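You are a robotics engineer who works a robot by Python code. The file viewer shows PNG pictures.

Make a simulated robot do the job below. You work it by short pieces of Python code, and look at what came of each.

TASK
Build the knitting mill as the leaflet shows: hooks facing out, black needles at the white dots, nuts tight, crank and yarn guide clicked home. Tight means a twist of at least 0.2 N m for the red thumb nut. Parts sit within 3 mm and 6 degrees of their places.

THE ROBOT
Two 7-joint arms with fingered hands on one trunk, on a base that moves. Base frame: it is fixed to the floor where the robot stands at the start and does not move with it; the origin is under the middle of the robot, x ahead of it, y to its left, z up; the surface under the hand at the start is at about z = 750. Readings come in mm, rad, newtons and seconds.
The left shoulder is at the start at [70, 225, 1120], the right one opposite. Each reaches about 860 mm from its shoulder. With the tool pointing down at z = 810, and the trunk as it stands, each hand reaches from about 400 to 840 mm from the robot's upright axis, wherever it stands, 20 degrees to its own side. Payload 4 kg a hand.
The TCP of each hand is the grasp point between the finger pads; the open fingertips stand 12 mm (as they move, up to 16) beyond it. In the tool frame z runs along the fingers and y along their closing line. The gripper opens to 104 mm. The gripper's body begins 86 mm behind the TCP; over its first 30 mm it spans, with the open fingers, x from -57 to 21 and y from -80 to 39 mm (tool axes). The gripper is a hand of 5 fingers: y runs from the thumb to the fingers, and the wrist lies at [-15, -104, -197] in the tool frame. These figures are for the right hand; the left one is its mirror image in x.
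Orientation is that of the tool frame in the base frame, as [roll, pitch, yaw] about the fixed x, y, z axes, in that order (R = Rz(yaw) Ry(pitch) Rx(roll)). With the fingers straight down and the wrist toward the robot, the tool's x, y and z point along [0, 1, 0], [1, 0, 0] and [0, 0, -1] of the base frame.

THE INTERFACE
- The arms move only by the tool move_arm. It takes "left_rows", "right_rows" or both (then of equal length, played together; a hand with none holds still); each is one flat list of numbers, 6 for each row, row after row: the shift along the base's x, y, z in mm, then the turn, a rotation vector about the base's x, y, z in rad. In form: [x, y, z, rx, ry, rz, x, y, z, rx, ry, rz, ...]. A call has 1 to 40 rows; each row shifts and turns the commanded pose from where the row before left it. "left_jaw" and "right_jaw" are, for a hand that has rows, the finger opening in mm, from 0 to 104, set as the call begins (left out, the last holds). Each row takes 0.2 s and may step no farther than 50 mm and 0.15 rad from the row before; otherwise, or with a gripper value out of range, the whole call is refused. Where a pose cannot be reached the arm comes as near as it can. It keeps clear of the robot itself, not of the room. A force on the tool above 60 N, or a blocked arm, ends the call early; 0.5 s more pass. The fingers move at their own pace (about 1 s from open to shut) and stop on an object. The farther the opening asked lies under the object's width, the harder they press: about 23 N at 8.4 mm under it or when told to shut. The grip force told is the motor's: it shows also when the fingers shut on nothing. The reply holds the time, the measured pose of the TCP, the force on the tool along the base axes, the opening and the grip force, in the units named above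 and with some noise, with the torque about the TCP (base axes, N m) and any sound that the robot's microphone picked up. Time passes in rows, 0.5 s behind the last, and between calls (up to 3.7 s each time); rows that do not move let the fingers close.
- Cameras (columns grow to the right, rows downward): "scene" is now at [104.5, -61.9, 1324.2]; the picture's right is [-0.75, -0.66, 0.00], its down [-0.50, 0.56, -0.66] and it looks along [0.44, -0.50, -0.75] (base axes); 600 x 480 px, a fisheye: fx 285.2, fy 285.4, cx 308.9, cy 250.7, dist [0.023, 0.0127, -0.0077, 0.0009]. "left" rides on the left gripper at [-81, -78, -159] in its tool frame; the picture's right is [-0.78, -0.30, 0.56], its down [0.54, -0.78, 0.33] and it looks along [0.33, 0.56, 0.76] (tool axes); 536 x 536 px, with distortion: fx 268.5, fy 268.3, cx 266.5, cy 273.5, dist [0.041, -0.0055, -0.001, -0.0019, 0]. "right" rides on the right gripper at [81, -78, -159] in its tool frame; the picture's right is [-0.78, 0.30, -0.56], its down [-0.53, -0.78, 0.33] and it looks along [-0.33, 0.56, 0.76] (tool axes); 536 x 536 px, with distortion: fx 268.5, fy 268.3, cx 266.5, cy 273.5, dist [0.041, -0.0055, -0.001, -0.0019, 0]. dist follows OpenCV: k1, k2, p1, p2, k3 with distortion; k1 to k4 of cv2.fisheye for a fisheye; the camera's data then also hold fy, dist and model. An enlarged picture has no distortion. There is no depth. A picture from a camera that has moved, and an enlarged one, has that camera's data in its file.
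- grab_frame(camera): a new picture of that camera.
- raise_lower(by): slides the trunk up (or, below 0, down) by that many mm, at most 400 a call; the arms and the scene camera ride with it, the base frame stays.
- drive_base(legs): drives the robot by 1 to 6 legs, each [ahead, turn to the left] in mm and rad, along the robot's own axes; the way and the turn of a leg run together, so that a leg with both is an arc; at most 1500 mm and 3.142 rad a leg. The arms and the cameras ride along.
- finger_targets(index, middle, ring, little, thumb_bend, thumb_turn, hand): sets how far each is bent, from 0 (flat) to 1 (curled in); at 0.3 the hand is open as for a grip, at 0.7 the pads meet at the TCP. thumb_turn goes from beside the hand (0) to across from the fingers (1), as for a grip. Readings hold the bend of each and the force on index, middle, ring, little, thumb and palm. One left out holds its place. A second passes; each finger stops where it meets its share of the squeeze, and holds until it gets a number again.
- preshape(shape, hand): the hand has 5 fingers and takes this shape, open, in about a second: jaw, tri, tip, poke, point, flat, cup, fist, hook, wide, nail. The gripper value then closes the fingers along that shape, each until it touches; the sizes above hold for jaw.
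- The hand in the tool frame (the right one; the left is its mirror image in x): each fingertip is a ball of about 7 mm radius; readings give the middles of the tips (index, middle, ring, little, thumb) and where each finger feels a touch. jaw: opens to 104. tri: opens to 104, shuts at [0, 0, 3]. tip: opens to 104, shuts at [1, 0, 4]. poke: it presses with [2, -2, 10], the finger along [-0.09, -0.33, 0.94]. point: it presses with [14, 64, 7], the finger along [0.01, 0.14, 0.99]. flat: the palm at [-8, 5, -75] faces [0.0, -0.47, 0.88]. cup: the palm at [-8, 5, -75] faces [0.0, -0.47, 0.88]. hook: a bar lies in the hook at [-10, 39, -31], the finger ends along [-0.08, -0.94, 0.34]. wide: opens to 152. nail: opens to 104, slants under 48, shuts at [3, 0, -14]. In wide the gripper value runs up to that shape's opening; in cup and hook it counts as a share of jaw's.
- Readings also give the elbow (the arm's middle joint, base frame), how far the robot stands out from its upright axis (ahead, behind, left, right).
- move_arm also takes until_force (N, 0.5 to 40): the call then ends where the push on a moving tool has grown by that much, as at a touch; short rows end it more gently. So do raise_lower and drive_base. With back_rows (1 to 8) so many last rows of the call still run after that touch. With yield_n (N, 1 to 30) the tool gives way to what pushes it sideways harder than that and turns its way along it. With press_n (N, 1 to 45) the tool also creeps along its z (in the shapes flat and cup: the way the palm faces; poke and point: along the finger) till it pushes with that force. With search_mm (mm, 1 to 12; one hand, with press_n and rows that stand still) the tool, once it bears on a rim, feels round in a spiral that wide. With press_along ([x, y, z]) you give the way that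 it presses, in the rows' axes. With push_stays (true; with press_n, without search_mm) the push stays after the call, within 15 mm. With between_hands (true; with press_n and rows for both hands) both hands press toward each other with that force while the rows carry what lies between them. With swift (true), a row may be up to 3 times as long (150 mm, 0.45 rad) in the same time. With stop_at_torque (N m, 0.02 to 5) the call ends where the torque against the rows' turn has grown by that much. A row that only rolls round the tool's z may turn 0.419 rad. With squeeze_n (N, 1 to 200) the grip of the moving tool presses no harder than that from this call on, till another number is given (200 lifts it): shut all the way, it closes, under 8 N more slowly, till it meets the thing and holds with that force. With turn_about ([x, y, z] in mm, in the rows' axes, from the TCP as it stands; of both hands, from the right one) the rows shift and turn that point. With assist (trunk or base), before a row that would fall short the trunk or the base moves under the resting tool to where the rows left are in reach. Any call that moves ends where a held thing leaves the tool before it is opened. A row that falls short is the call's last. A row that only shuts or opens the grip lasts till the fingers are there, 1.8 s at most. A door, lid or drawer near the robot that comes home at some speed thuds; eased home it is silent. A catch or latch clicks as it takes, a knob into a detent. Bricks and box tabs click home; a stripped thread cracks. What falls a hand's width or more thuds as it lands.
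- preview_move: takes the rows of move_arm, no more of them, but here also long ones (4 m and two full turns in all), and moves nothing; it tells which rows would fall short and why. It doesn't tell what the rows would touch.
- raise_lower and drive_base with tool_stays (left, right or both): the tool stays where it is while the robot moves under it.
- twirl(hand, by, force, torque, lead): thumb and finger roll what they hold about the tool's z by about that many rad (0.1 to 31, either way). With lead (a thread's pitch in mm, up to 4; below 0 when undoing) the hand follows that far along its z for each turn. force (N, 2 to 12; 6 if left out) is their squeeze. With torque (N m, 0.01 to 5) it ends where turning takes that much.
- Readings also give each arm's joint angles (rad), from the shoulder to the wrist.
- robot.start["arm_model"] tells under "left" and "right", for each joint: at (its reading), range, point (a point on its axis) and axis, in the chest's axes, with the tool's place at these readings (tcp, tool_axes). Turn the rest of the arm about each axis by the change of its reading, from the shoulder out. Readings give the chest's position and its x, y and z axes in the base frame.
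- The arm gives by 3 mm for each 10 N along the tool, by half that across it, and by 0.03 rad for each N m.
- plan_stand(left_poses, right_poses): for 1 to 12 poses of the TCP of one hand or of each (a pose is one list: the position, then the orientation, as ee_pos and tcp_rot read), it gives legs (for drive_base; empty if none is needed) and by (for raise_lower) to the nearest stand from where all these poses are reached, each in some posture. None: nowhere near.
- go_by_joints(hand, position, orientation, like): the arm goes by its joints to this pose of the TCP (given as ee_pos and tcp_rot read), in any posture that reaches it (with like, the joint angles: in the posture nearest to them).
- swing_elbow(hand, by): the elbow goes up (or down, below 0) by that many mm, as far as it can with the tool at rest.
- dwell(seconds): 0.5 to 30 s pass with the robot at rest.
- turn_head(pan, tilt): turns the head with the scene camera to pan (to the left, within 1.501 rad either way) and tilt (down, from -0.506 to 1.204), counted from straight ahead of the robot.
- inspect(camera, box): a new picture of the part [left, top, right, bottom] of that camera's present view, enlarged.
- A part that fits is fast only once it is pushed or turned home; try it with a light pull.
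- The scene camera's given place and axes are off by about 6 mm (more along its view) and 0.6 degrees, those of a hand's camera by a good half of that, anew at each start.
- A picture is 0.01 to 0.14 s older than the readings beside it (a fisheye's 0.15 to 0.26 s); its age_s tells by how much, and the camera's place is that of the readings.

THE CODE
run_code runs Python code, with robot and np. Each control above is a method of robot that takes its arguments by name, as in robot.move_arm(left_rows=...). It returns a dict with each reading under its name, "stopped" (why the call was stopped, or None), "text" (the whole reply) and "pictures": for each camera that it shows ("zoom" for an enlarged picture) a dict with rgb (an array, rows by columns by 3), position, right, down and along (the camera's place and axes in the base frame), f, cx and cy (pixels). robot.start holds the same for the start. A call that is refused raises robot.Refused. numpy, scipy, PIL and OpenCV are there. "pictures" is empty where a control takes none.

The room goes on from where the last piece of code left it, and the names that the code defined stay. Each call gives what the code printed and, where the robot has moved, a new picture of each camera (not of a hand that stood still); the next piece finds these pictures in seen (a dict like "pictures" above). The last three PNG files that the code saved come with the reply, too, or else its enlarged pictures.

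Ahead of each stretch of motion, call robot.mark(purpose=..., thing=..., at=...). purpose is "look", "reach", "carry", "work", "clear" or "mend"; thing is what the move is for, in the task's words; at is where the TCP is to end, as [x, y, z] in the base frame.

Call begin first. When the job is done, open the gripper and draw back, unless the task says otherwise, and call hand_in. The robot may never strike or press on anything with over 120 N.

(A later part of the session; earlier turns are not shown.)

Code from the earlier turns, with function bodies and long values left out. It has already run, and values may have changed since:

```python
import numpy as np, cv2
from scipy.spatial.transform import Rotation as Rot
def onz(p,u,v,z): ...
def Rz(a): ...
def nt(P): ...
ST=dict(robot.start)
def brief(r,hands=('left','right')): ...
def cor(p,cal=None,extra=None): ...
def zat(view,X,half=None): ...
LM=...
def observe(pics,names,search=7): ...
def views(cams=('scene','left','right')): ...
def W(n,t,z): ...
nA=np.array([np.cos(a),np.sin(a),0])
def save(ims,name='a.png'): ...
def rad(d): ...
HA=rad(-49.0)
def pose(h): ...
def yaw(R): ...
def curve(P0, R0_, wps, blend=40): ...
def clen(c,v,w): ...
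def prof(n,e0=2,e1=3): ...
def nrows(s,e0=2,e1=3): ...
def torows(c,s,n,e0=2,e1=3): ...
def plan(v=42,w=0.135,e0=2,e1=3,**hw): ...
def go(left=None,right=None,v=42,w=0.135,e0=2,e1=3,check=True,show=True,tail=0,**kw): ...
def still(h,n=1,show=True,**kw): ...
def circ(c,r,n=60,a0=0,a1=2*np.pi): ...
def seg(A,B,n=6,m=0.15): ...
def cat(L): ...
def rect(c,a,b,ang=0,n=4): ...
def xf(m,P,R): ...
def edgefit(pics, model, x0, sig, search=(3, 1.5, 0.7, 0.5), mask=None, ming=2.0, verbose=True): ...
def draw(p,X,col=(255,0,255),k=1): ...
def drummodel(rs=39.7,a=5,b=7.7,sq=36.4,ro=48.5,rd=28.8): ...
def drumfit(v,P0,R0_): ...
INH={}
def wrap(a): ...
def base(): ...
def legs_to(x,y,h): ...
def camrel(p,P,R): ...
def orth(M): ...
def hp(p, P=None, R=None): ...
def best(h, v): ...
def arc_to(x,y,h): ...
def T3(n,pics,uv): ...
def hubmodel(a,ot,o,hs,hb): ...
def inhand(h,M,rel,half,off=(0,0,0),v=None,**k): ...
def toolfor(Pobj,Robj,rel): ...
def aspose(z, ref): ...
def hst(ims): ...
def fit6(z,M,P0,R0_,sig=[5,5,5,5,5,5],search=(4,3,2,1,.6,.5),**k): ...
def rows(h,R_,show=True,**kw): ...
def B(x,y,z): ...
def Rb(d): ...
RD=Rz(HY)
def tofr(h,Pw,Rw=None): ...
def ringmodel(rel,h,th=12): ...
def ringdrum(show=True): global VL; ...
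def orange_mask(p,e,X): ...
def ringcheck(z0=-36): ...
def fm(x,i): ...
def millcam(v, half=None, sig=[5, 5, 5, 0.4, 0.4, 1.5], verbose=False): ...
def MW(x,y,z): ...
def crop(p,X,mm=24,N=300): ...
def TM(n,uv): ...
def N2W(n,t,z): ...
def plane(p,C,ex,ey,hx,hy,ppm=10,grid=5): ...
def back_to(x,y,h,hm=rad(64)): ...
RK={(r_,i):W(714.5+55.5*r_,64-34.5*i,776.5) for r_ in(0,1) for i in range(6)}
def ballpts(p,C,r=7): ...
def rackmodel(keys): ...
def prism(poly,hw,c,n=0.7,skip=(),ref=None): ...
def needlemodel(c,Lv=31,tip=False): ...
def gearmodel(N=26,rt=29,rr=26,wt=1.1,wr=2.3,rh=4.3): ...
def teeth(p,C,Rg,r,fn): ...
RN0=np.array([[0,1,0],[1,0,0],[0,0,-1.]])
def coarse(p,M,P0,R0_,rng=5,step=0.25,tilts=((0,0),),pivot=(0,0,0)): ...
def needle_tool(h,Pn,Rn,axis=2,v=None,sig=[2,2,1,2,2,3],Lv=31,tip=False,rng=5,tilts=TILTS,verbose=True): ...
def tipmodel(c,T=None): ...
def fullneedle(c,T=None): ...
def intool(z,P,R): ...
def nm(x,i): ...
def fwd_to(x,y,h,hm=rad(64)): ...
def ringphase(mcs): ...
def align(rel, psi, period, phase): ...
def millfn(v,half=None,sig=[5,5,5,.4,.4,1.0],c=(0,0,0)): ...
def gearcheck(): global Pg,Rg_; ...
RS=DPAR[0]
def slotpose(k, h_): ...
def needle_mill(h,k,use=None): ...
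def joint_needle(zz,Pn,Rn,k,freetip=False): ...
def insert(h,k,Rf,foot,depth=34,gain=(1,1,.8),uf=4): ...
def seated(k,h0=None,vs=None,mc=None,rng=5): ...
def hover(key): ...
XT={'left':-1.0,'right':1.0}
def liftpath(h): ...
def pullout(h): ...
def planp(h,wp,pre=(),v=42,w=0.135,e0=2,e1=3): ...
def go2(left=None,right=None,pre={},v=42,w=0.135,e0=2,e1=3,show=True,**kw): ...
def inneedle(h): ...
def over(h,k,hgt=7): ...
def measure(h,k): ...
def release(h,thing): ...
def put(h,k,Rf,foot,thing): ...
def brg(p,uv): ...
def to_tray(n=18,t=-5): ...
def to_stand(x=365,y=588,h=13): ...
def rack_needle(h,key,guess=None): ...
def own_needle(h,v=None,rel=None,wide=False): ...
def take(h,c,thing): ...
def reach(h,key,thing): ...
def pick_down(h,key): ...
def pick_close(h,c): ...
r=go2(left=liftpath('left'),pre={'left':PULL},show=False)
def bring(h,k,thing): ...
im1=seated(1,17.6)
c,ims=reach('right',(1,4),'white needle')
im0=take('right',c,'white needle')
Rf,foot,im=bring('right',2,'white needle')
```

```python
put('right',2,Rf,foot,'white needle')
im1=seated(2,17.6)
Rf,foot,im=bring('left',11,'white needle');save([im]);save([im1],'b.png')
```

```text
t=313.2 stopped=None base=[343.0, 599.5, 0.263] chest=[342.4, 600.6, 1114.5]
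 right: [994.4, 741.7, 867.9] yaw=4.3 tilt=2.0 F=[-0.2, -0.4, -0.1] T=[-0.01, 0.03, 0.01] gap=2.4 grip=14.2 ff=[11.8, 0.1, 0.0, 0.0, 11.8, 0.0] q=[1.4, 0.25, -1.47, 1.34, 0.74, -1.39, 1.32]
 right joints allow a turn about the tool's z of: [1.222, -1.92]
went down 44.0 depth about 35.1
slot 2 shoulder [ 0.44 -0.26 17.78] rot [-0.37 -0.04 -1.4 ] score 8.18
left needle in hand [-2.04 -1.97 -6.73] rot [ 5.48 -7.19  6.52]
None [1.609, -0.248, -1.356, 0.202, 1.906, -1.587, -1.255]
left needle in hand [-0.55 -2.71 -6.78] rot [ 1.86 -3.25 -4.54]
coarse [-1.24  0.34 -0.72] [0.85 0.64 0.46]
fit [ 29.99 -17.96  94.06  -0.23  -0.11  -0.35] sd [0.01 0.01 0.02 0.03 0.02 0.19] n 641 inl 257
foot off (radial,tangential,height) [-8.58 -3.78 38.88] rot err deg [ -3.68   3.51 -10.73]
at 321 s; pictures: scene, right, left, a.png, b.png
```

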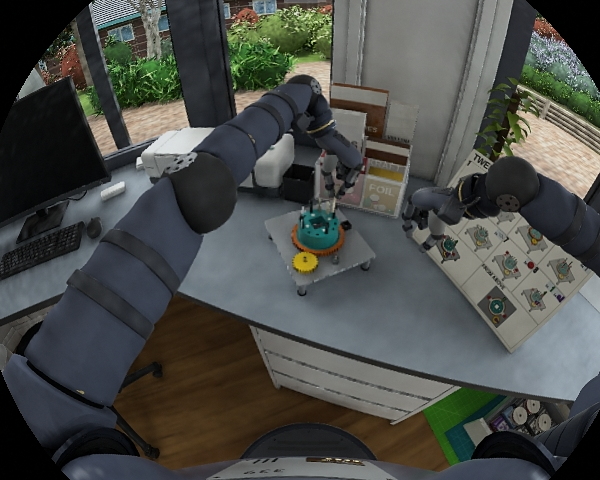

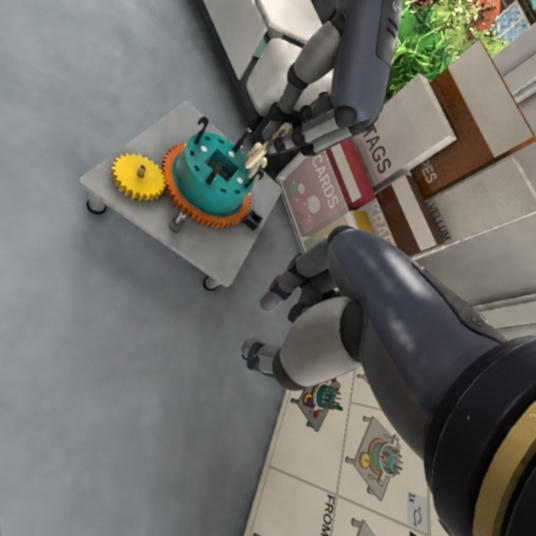

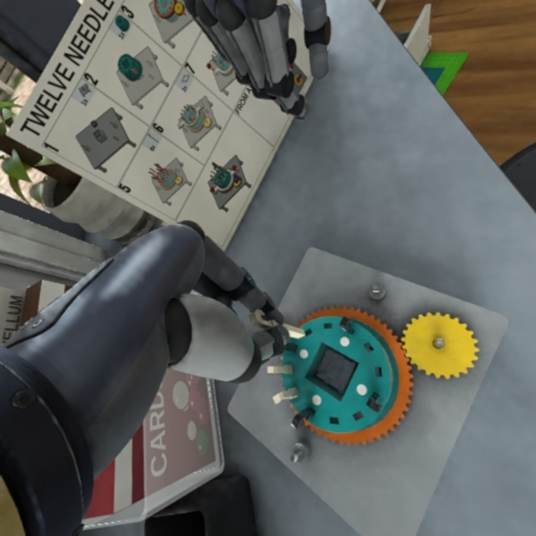

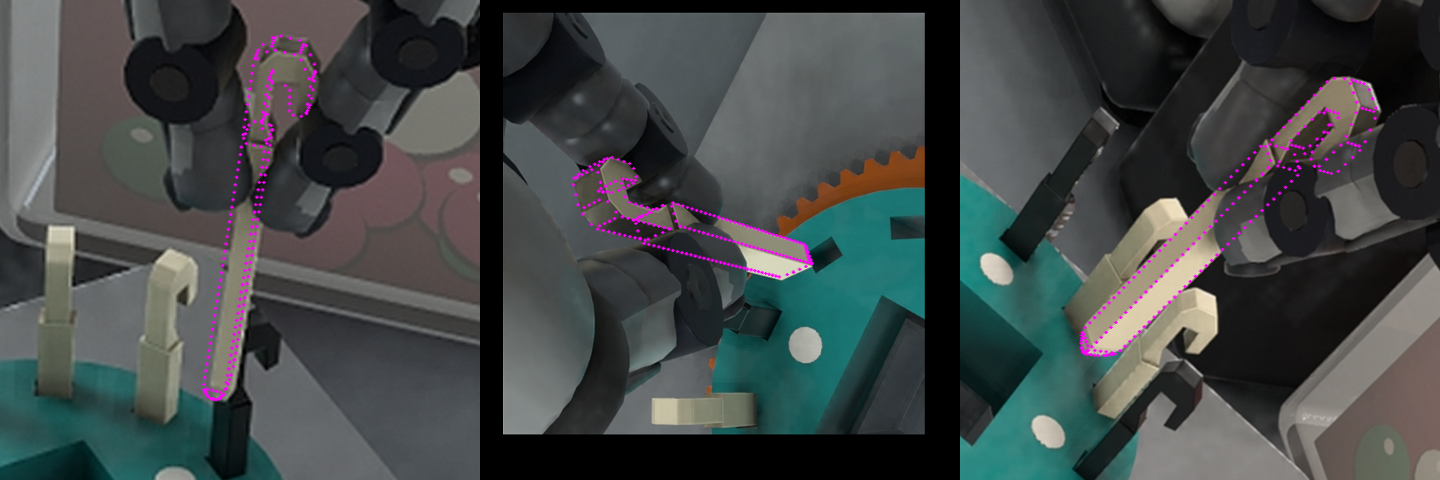

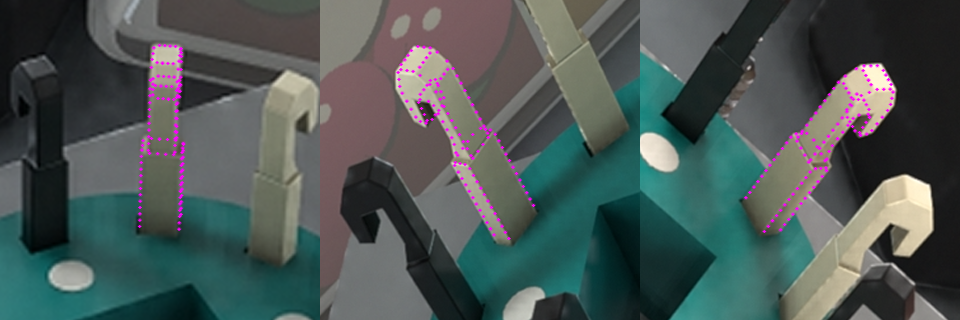

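```python
brief(dict(ST,text=''),['left'])
Ps,Rs=slotpose(11,8);Pt,Rt=toolfor(MW(*Ps),RD@Rs,INH['left']);print(Pt,np.degrees(yaw(Rt)),np.degrees(np.arccos(-Rt[2,2])))
rws=plan(20,0.08,left=[(Pt+[0,0,22],Rt,10),(Pt,None),(Pt-[0,0,43],None)]);print(robot.preview_move(left_rows=rws['left'].ravel().tolist())['text'])
print(r['text'] if False else '')
```

```text
t=320.8 stopped=None base=[342.9, 599.5, 0.263] chest=[342.3, 600.2, 1113.2]
 left: [960.8, 699.4, 943.5] yaw=-86.1 tilt=8.8 F=[0.4, -0.1, -0.8] T=[0.01, -0.04, 0.02] gap=0.1 grip=14.2 ff=[13.3, 0.0, 0.1, 0.0, 13.1, 0.0] q=[1.61, -0.25, -1.36, 0.2, 1.91, -1.59, -1.25]
 
[962.72 696.05 912.06] -75.37515731180963 3.747341130848317
every row is in reach
left fingertips at the last pose, as now bent (base frame): [[961.0, 691.0, 866.0], [974.0, 697.0, 929.0], [989.0, 704.0, 936.0], [1000.0, 707.0, 940.0], [960.0, 704.0, 869.0]]
at 321 s; pictures: scene
```

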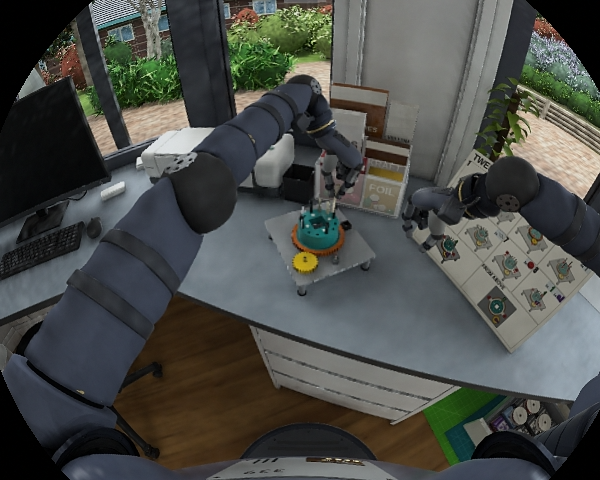

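```python
def upd(r,show=True):
    global ST
    for k,v in r.items():
        if k not in('pictures','text'): ST[k]=v
    if show: brief(r)
    else:
        known=('left_','right_','time_s','trunk travel','robot x','stands out','chest ','head pan','left joints allow','right joints allow')
        extra=[l for l in r['text'].split('\n') if not l.startswith(known)]
        if extra: print('NOTE:',' | '.join(extra))
    return r
r=go(left=[(Pt+[0,0,20],Rt,10),(Pt,None)],v=14,w=0.07)
im0=inneedle('left')
Rf,foot,im,ims=measure('left',11);save([im])
```

```text
t=322.5 stopped=None base=[342.9, 599.5, 0.263] chest=[342.2, 599.3, 1115.0]
 left: [963.2, 695.5, 912.7] yaw=-75.3 tilt=3.7 F=[-0.4, 0.6, 0.7] T=[0.02, -0.01, -0.02] gap=0.1 grip=13.8 ff=[13.5, 0.1, 0.0, 0.1, 13.5, 0.1] q=[1.5, 0.02, -1.4, 0.75, 1.88, -1.28, -0.9]
 left joints allow a turn about the tool's z of: [0.175, -2.443]
left needle in hand [ 0.25 -2.43 -6.83] rot [  0.66  -2.56 -11.39]
coarse [-0.58 -0.56  0.48] [0.92 0.27 0.71]
fit [ 35.02 -19.98  63.79  -0.14  -0.48   3.05] sd [0.01 0.02 0.03 0.03 0.02 0.15] n 643 inl 281
foot off (radial,tangential,height) [ 0.73 -1.33  8.41] rot err deg [-1.58 -0.29 -3.72]
at 323 s; pictures: scene, left, a.png
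```

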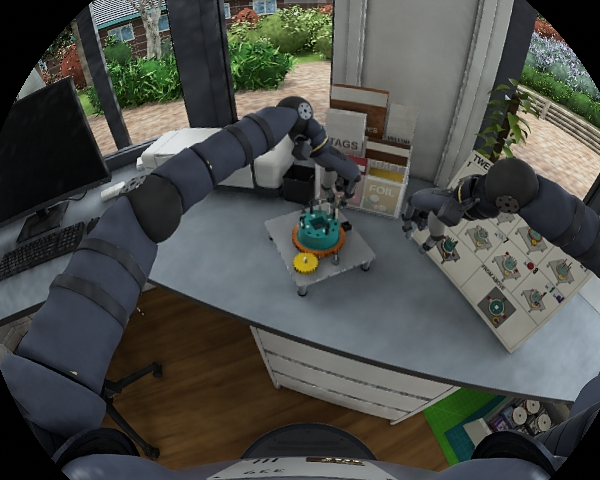

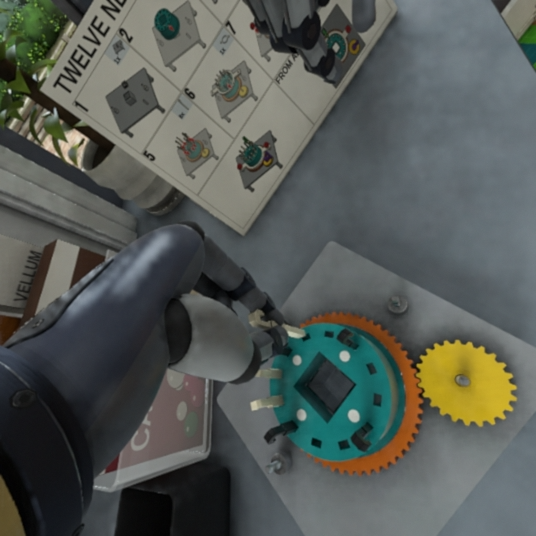

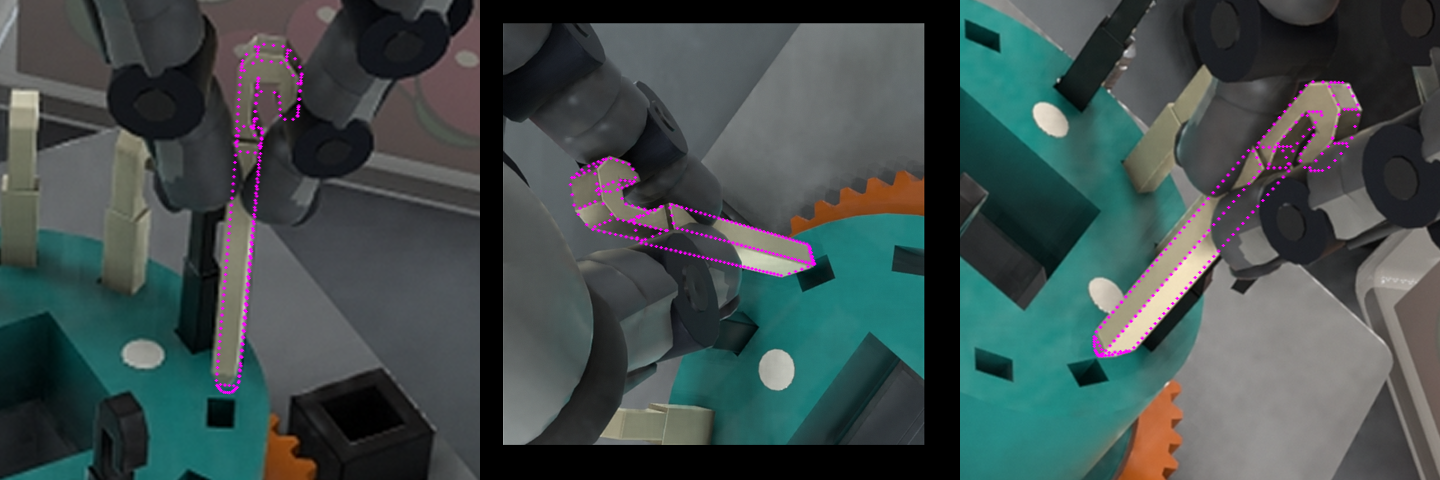

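```python
put('left',11,Rf,foot,'white needle')
im1=seated(11,17.6);save([im1],'b.png')
robot.mark(purpose='reach',thing='white needle',at=(RK[0,2]+[0,0,28]).tolist())
to_tray(18,-25)
c,ims=reach('left',(0,2),'white needle');save(ims)
```

```text
t=325.8 stopped=None base=[342.9, 599.5, 0.263] chest=[342.2, 599.3, 1115.0]
 left: [962.6, 694.9, 868.5] yaw=-72.3 tilt=3.2 F=[0.0, 0.3, -0.1] T=[0.02, 0.0, 0.01] gap=0.1 grip=13.7 ff=[13.6, 0.1, 0.0, 0.1, 13.5, 0.0] q=[1.43, 0.06, -1.42, 0.83, 1.8, -1.17, -0.85]
 left joints allow a turn about the tool's z of: [0.349, -2.443]
went down 44.2 depth about 35.8
slot 11 shoulder [ 0.55  0.01 17.73] rot [ 0.86 -0.37 -0.25] score 8.78
at tray [  34.24  -28.44 1113.9 ] -48.9 None 
seen at [-0.12  2.21 36.73] expected [ 0.49  2.3  36.74]
at grip height [-0.6  -0.52  4.09] F [-0.4, 0.4, -0.6] [0.1, 0.1, 0.0, 0.0, 0.1, 0.0]
at 345 s; pictures: scene, right, left, b.png, a.png
```

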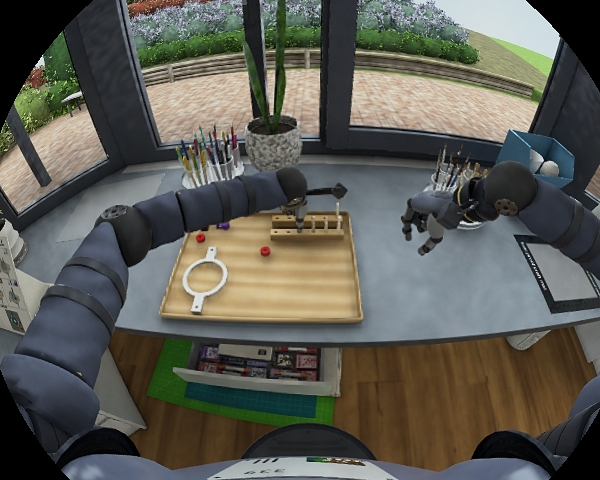

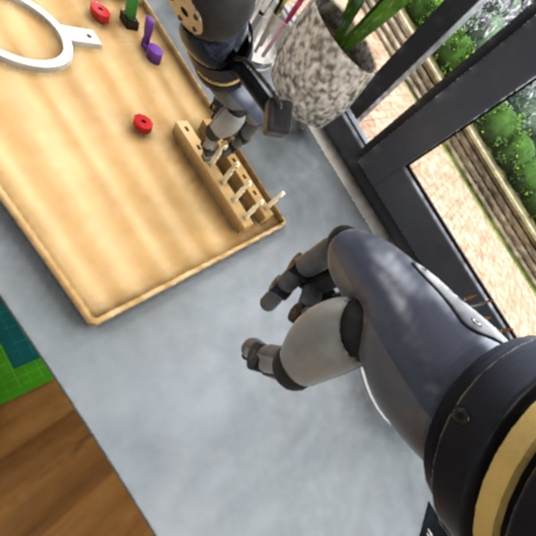

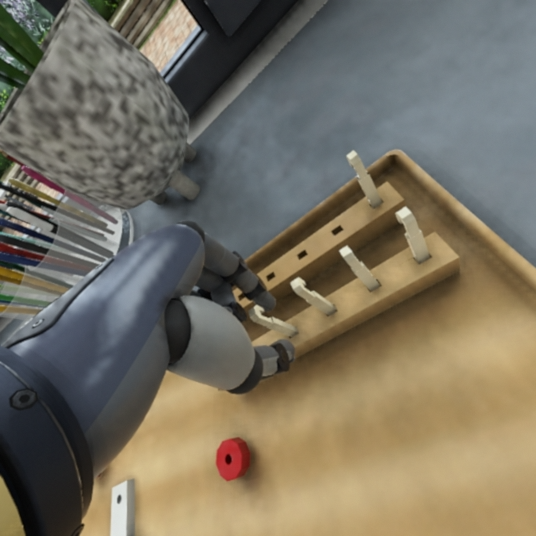

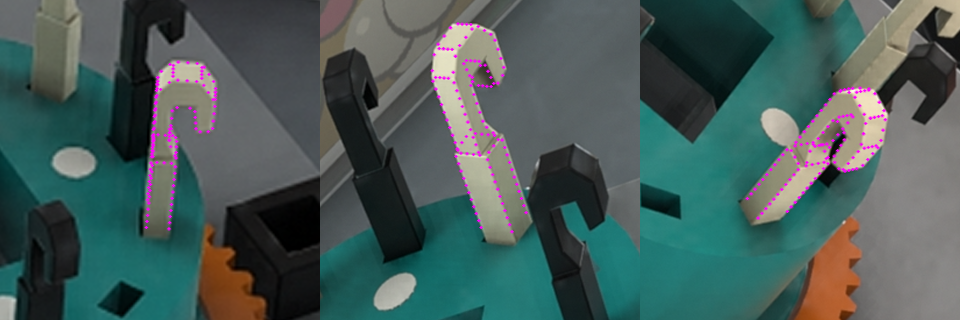

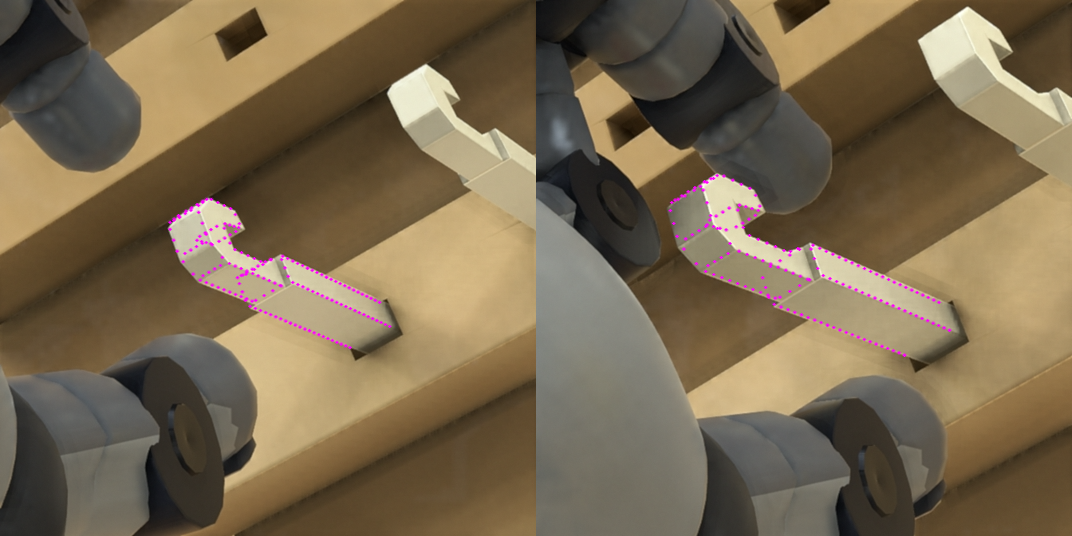

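```python
def escore(p,M,P,R): return coarse(p,M,P,R,0,1)[2]
def inneedle(h):
    v=views((h,))[0];P,R=pose(h);Pn,Rn=INH[h]
    z=hp(zat(v,P+R@(Pn+Rn@[0,0,-18]),48));R0_=RN0@Rz(XT[h]*rad(6));M=fullneedle(R0_.T@(z['position']-Pn));res=[]
    for a0 in(-6,-2,2,6):
        P1,R1,s=coarse(z,M,np.array([XT[h]*.5,-.7,Pn[2]]),R0_,3.5,0.3,tilts=[(a,b) for a in(a0-1,a0+1) for b in(-3,-1.5,0,1.5,3)],pivot=(0,0,-10))
        d=P1-z['position'];P1=z['position']+d*(Pn[2]-z['position'][2])/d[2];res.append((s,P1,R1))
    out=[]
    for s,P1,R1 in sorted(res,key=lambda t:-t[0])[:2]:
        P2,R2,im=fit6(z,M,P1,R1,sig=[1,1,.1,1.5,1.5,2],search=(.8,.5,.4,.3),ming=1,verbose=False);out.append((escore(z,M,P2,R2),P2,R2,im))
    s,Pn,Rn,im=max(out,key=lambda t:t[0]);INH[h]=(Pn,Rn)
    print(h,'needle in hand',Pn,'rot',np.degrees(Rot.from_matrix(RN0.T@Rn).as_rotvec()),round(s,2));return im
im0=take('left',c,'white needle')
c,ims=reach('right',(1,5),'white needle');save([im0]+ims[1:])
```

```text
closed [12.7, 0.0, 0.0, 0.0, 14.2, 0.0] [-1.1, 5.4, 4.6] [1.0, -7.9, 2.7] touch [-1.4, 1.3, 3.5] [-0.4, -3.1, 2.0] F [-1.1, 1.1, 0.3]
None [13.6, 0.0, 0.0, 0.0, 13.7, 0.0]
left needle in hand [-0.37 -0.47 -5.97] rot [-1.46 -0.2  -8.66] 2.34
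seen at [ 1.68 -0.49 40.04] expected [-0.38 -2.05 40.05]
at grip height [1.84 0.38 2.02] F [0.2, 0.7, 0.2] [0.1, 0.0, 0.0, 0.0, 0.1, 0.0]
at 355 s; pictures: scene, right, left, a.png
```

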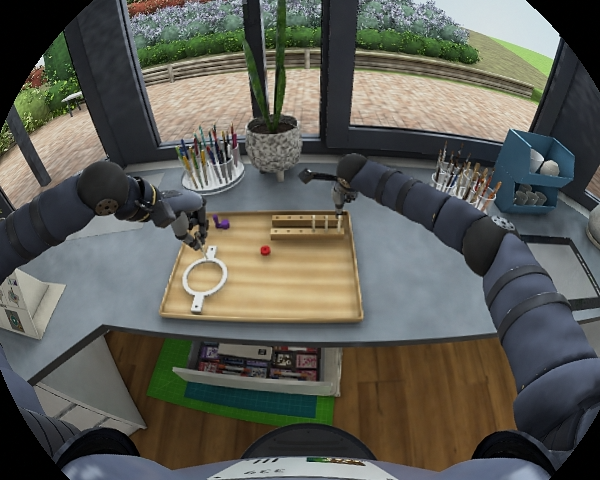

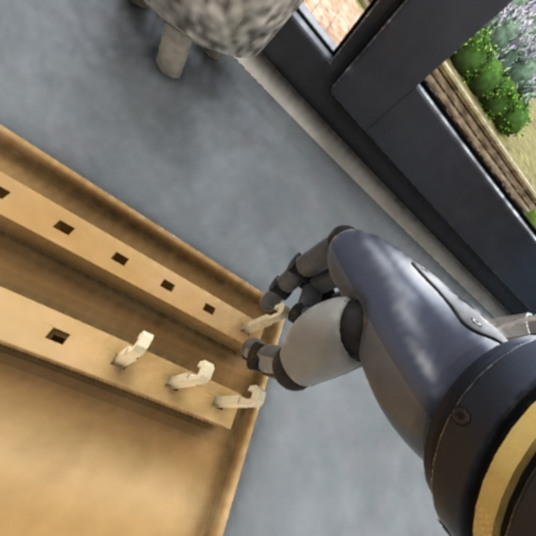

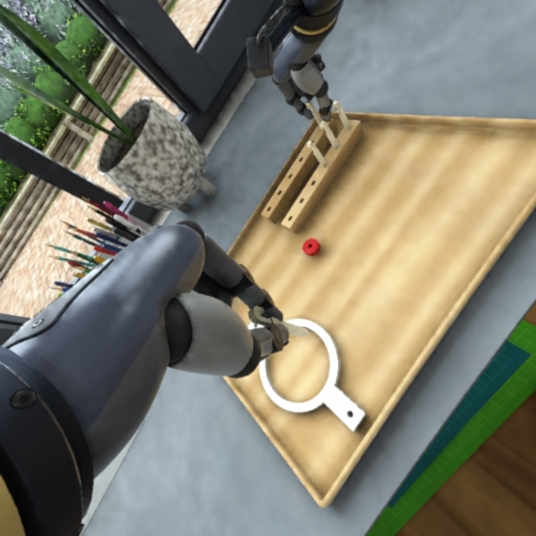

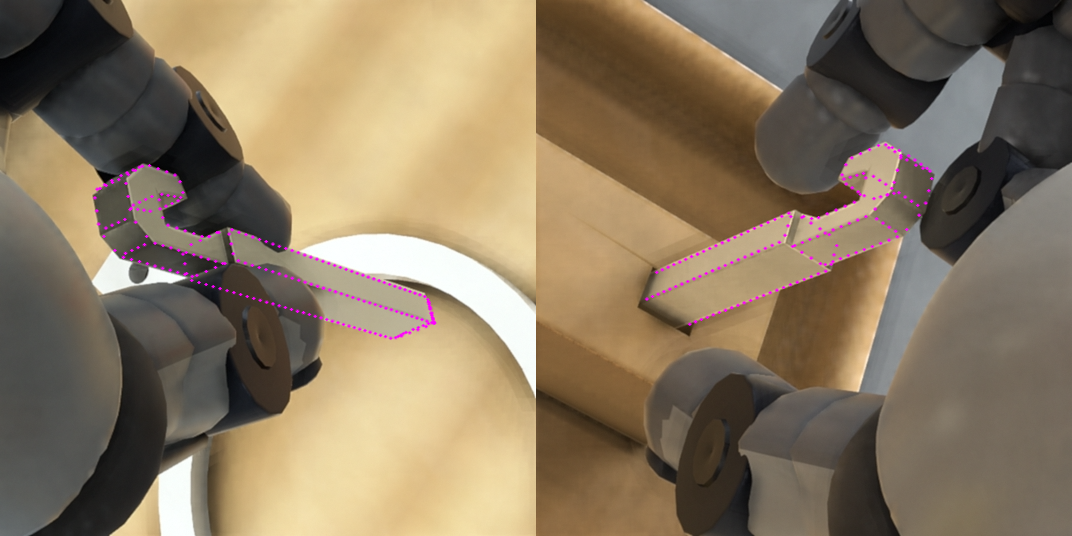

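```python
im0=take('right',c,'white needle')
robot.mark(purpose='carry',thing='white needles',at=MW(*(Rz(rad(120))@[RS,0,14])).tolist())
to_stand(378,585,9)
Rf,foot,im=bring('right',4,'white needle');save([im])
```

```text
closed [2.4, 0.1, 0.0, 0.0, 0.0, 0.1] [4.4, -4.2, -1.0] [-6.2, 4.0, -1.9] touch [-1.8, 11.6, -18.0] None F [0.9, 2.7, 0.1]
Traceback (most recent call last):
  File "code94", line 2, in <module>
    im0=take('right',c,'white needle')
  File "code81", line 27, in take
    pick_close(h,c)
    ~~~~~~~~~~^^^^^
  File "code83", line 20, in pick_close
    if min(r[h+'_finger forces'][0],r[h+'_finger forces'][4])<6: raise RuntimeError('no grip')
                                                                 ^^^^^^^^^^^^^^^^^^^^^^^^^^^^^
RuntimeError: no grip
at 357 s; pictures: scene, right
```

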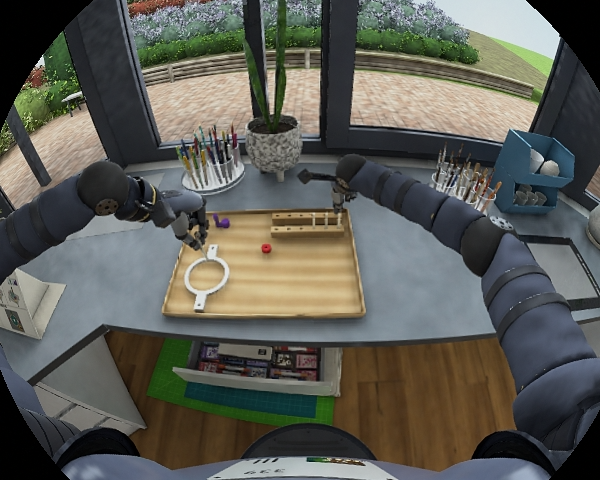

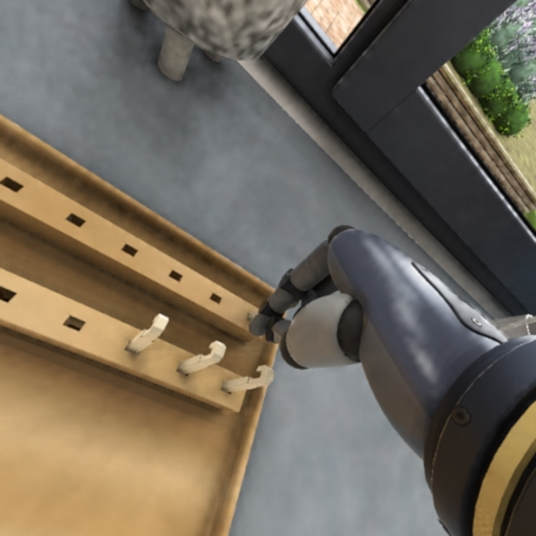

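```python
brief(dict(ST,text=''),['right']);print(ST['right_fingertips'],ST['right_touch'],ST['right_bend'],ST.get('right_mean force'))
vs=views();P,R=pose('right')
save([zat(v,RK[1,5]+[0,0,30],50)['rgb'] for v in vs])
old={k:LM[k][0].copy() for k in('nut2','earN','earF','nut1')}
new=observe(vs[:2],['nut2','earN'],14)
for n,z,u,vv in new: print(n,z['view'],nt(onz(cor(z),u,vv,LM[n][0][2])-LM[n][0]))
save([zat(v,RK[1,5]+[0,0,30],50)['rgb'] for v in vs],'b.png')
```

```text
t=357.2 stopped=None base=[0.3, -44.3, -0.853] chest=[1.0, -43.1, 1117.4]
 right: [424.6, -651.2, 805.1] yaw=-49.3 tilt=0.6 F=[0.9, 2.7, 0.1] T=[-0.06, 0.03, 0.02] gap=0.0 grip=8.7 ff=[2.4, 0.1, 0.0, 0.0, 0.0, 0.1] q=[1.32, 0.23, -1.47, 0.94, 0.86, -1.01, 0.89]
 
[[4.4, -4.2, -1.0], [-10.0, -3.1, -56.2], [-25.0, -5.4, -63.6], [-36.7, -6.7, -68.9], [-6.2, 4.0, -1.9]] [[-1.8, 11.6, -18.0], None, None, None, None] [0.74, 0.99, 1.0, 1.0, 0.75, 1.0] [-0.09, 1.31, -0.09]
nut2 s100 [ 8.63 -2.32  0.  ]
earN s100 [ 5.2  -6.43  0.  ]
nut2 l100 [ 8.04 -1.84  0.  ]
earN l100 [ 3.85 -6.    0.  ]
at 357 s; pictures: a.png, b.png
```

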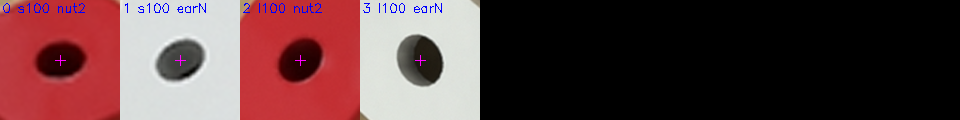

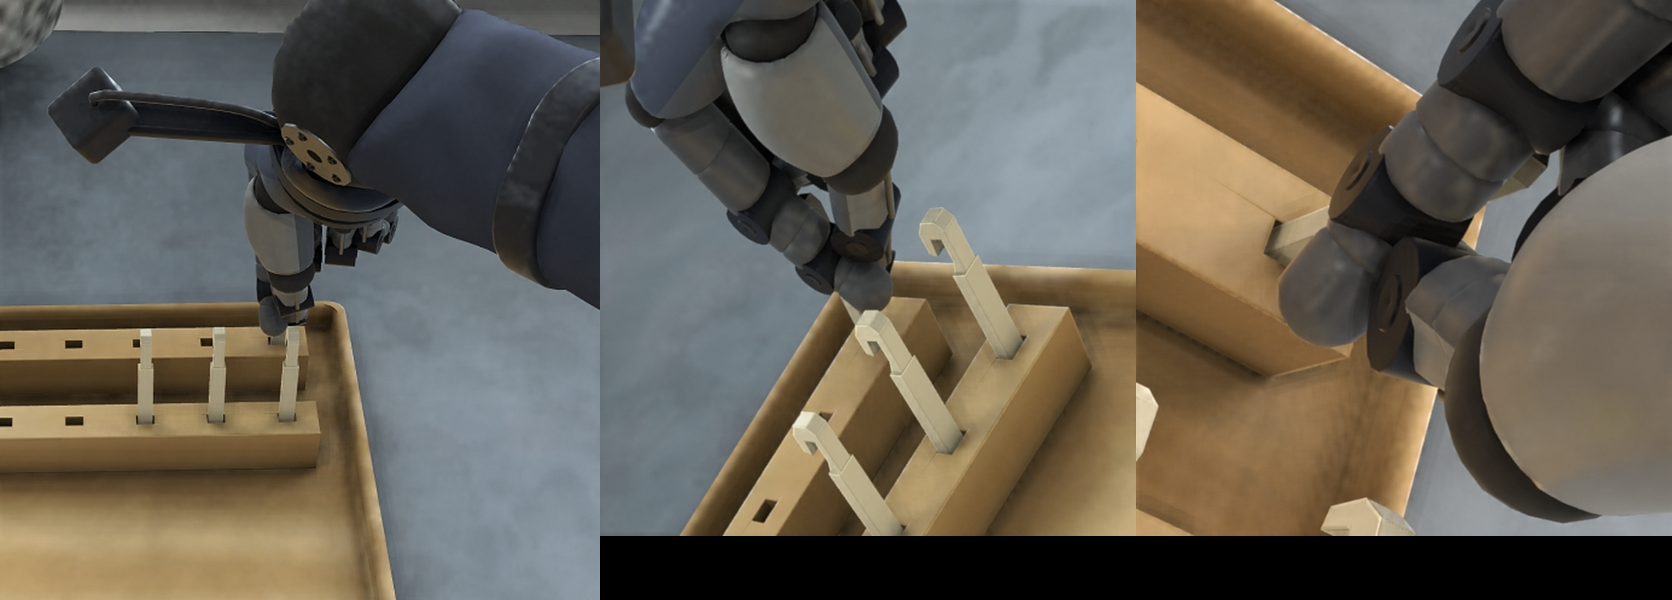

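```python
robot.mark(purpose='mend',thing='white needle',at=(RK[1,5]+nA*13+[0,0,28]).tolist())
P,R=pose('right')
r=rows('right',[R@[2,0,0],R@[2,0,0]],show=False)
r=still('right',2,jaw=52);print(r['right_touch'])
vs=views()
FULL={(0,3),(0,4),(0,5),(1,5)}
RP=np.array([34.5,55.5,5.6,8.4,11.0,15.5])
def rackmodel(par=None,full=None):
    p_,dr,a,b,hw,en=RP if par is None else par;L=[];full=FULL if full is None else full
    for r_ in(0,1):
        for s in(-1,1): L.append(seg([dr*r_+s*hw,-5*p_-en,0],[dr*r_+s*hw,en,0],40,.02))
        L.append(seg([dr*r_-hw,en,0],[dr*r_+hw,en,0],6));L.append(seg([dr*r_-hw,-5*p_-en,0],[dr*r_+hw,-5*p_-en,0],6))
        for i in range(6):
            if (r_,i) not in full: L.append(rect([dr*r_,-p_*i,0],a,b,0,4))
    return cat(L)
RKP=RK[0,0]+nA*9;RKR=Rz(HA+rad(1.4))
def rackview(v):
    c=RKP+RKR@[27,-86,0];return cor(zat(v,c,{'s':50,'l':85,'r':150}[v[0]]))
zz=[rackview(v) for v in vs];ims=[];fits=[]
for z in zz:
    P1,R1,s=coarse(z,rackmodel(),RKP,RKR,7,0.5)
    Pk,Rk,im=fit6(z,rackmodel(),P1,RKR,sig=[4,4,2,.3,.3,2],search=(3,2,1,.6,.5));ims.append(im);fits.append((Pk,Rk));print(nt(Pk),np.degrees(np.arctan2(Rk[1,0],Rk[0,0])))
save(ims)
```

```text
t=359.6 stopped=None base=[0.3, -44.2, -0.853] chest=[1.2, -42.6, 1118.0]
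 right: [426.8, -648.6, 805.7] yaw=-49.4 tilt=0.5 F=[-1.6, 1.1, 5.5] T=[-0.12, -0.01, -0.05] gap=52.2 grip=0.1 ff=[0.0, 5.4, 0.0, 0.1, 0.1, 0.1] q=[1.32, 0.22, -1.47, 0.94, 0.85, -1.01, 0.9]
 right joints allow a turn about the tool's z of: [0.873, -1.047]
 tips [[-0.3, 34.3, 3.9], [-8.6, -3.7, -45.3], [-24.6, -6.7, -55.6], [-36.0, -7.3, -62.7], [-0.4, -34.3, 2.9]]
[None, [-10.0, 15.0, -22.0], None, None, None]
fit [ 526.91 -509.18  769.05   -0.32   -0.28    0.18] sd [0.09 0.09 0.13 0.03 0.03 0.03] n 298 inl 255
[729.97  63.61 769.05] -47.42128850274391
fit [ 520.08 -505.1   774.36   -0.16   -0.38    0.44] sd [0.07 0.15 0.16 0.03 0.02 0.02] n 305 inl 159
[722.4   61.13 774.36] -47.157810585294776
fit [ 521.13 -502.4   776.3    -0.55   -0.38    0.13] sd [0.04 0.02 0.12 0.07 0.05 0.02] n 260 inl 219
[721.06  63.7  776.3 ] -47.4659899651705
at 360 s; pictures: scene, right, a.png
```

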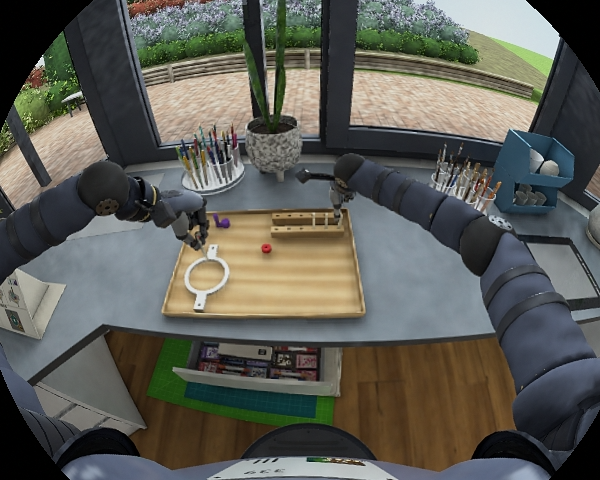

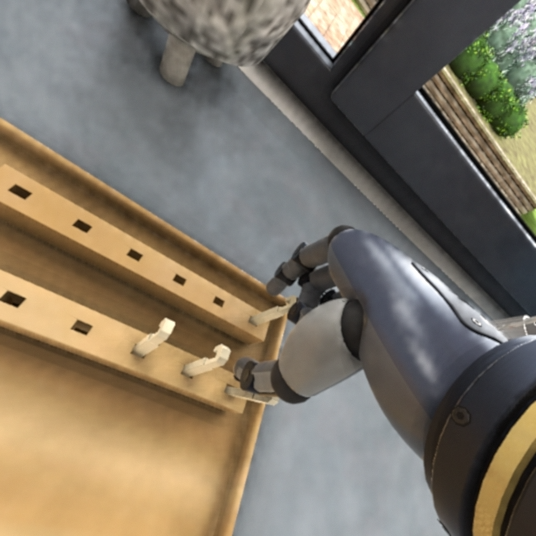

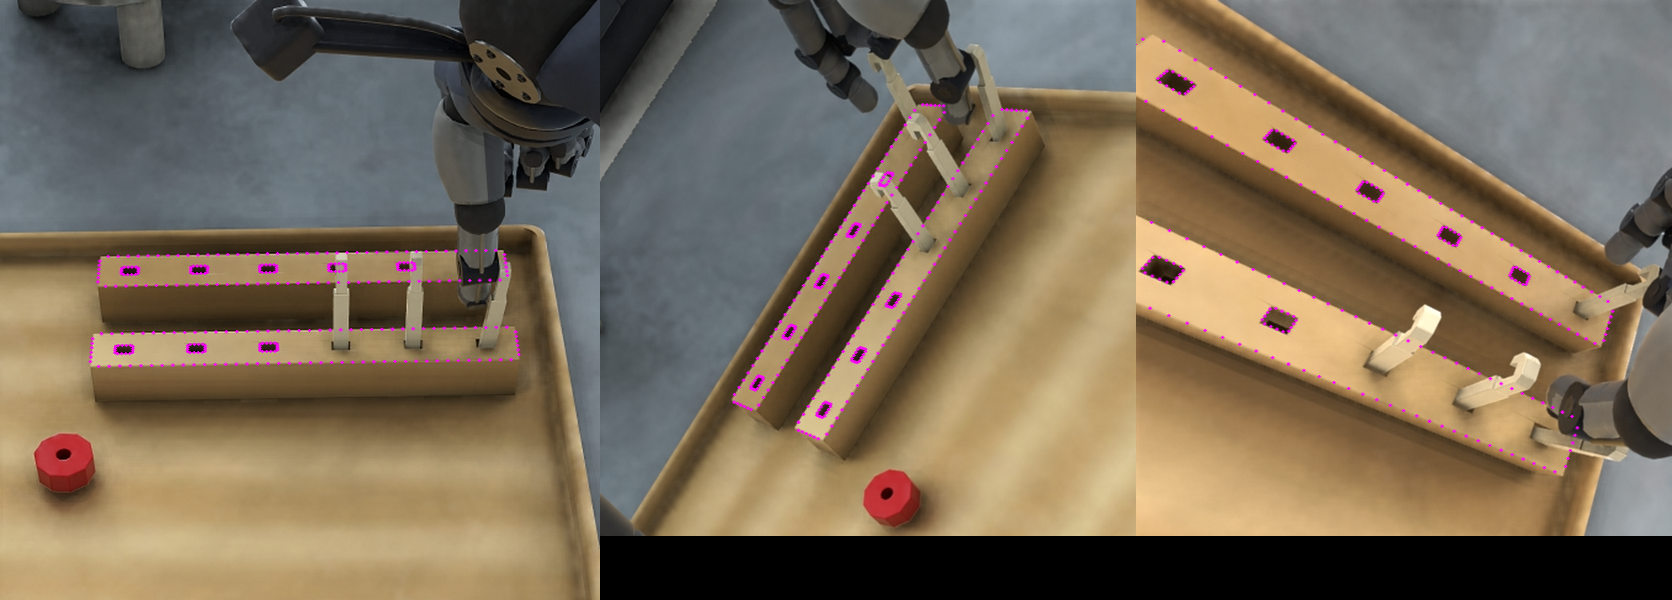

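```python
P,R=pose('right')
r=rows('right',[[0,0,4],R@[0,2,-8],R@[-2,5,-12],R@[-3,4,-12],R@[-2,2,-8]],jaw=36)
vs=views()
zz=[rackview(v) for v in vs]
def rm(x,i): return xf(rackmodel(x[4:10]),x[:3]+x[10+3*i:13+3*i],Rz(rad(x[3])))
ini=[]
for z in zz:
    P1,R1,s=coarse(z,rackmodel(),W(721.5,63,776.5),Rz(rad(-47.4)),5,0.5);ini+=list(P1-W(721.5,63,776.5))
x=edgefit(zz,rm,np.r_[W(721.5,63,776.5),-47.4,RP,np.array(ini)*0.7],np.r_[5,5,3,1,.5,1,.5,.5,1,2,[1.0]*9],search=(2,1.5,1,.6,.4))
print(nt(x[:3]),x[3:10],x[10:])
save([draw(z,rm(x,i)[0]) for i,z in enumerate(zz)])
save([zat(v,W(750,-100,805),45 if v[0]!='s' else 50)['rgb'] for v in vs],'b.png')
```

```text
t=361.1 stopped=None base=[0.3, -44.3, -0.853] chest=[0.5, -44.5, 1117.9]
 right: [431.5, -662.2, 847.3] yaw=-49.4 tilt=0.5 F=[0.5, -0.5, 0.2] T=[-0.05, 0.0, 0.02] gap=33.2 grip=0.1 ff=[0.0, 0.0, 0.1, 0.1, 0.0, 0.1] q=[1.38, 0.22, -1.43, 0.91, 0.9, -1.06, 0.82]
 right joints allow a turn about the tool's z of: [0.873, -0.873]
fit [ 519.67 -502.27  779.47  -47.38   33.95   54.95    5.58    8.31   11.12   15.07    0.08   -0.81   -1.32   -0.13    0.32    1.4     0.97   -0.22
    0.93] sd [0.72 0.7  0.92 0.01 0.07 0.11 0.02 0.02 0.02 0.04 0.73 0.66 0.69 0.59 0.6  0.57 0.64 0.75 0.62] n 848 inl 686
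[720.    62.68 779.47] [-47.38  33.95  54.95   5.58   8.31  11.12  15.07] [ 0.08 -0.81 -1.32 -0.13  0.32  1.4   0.97 -0.22  0.93]
at 361 s; pictures: scene, right, a.png, b.png
```

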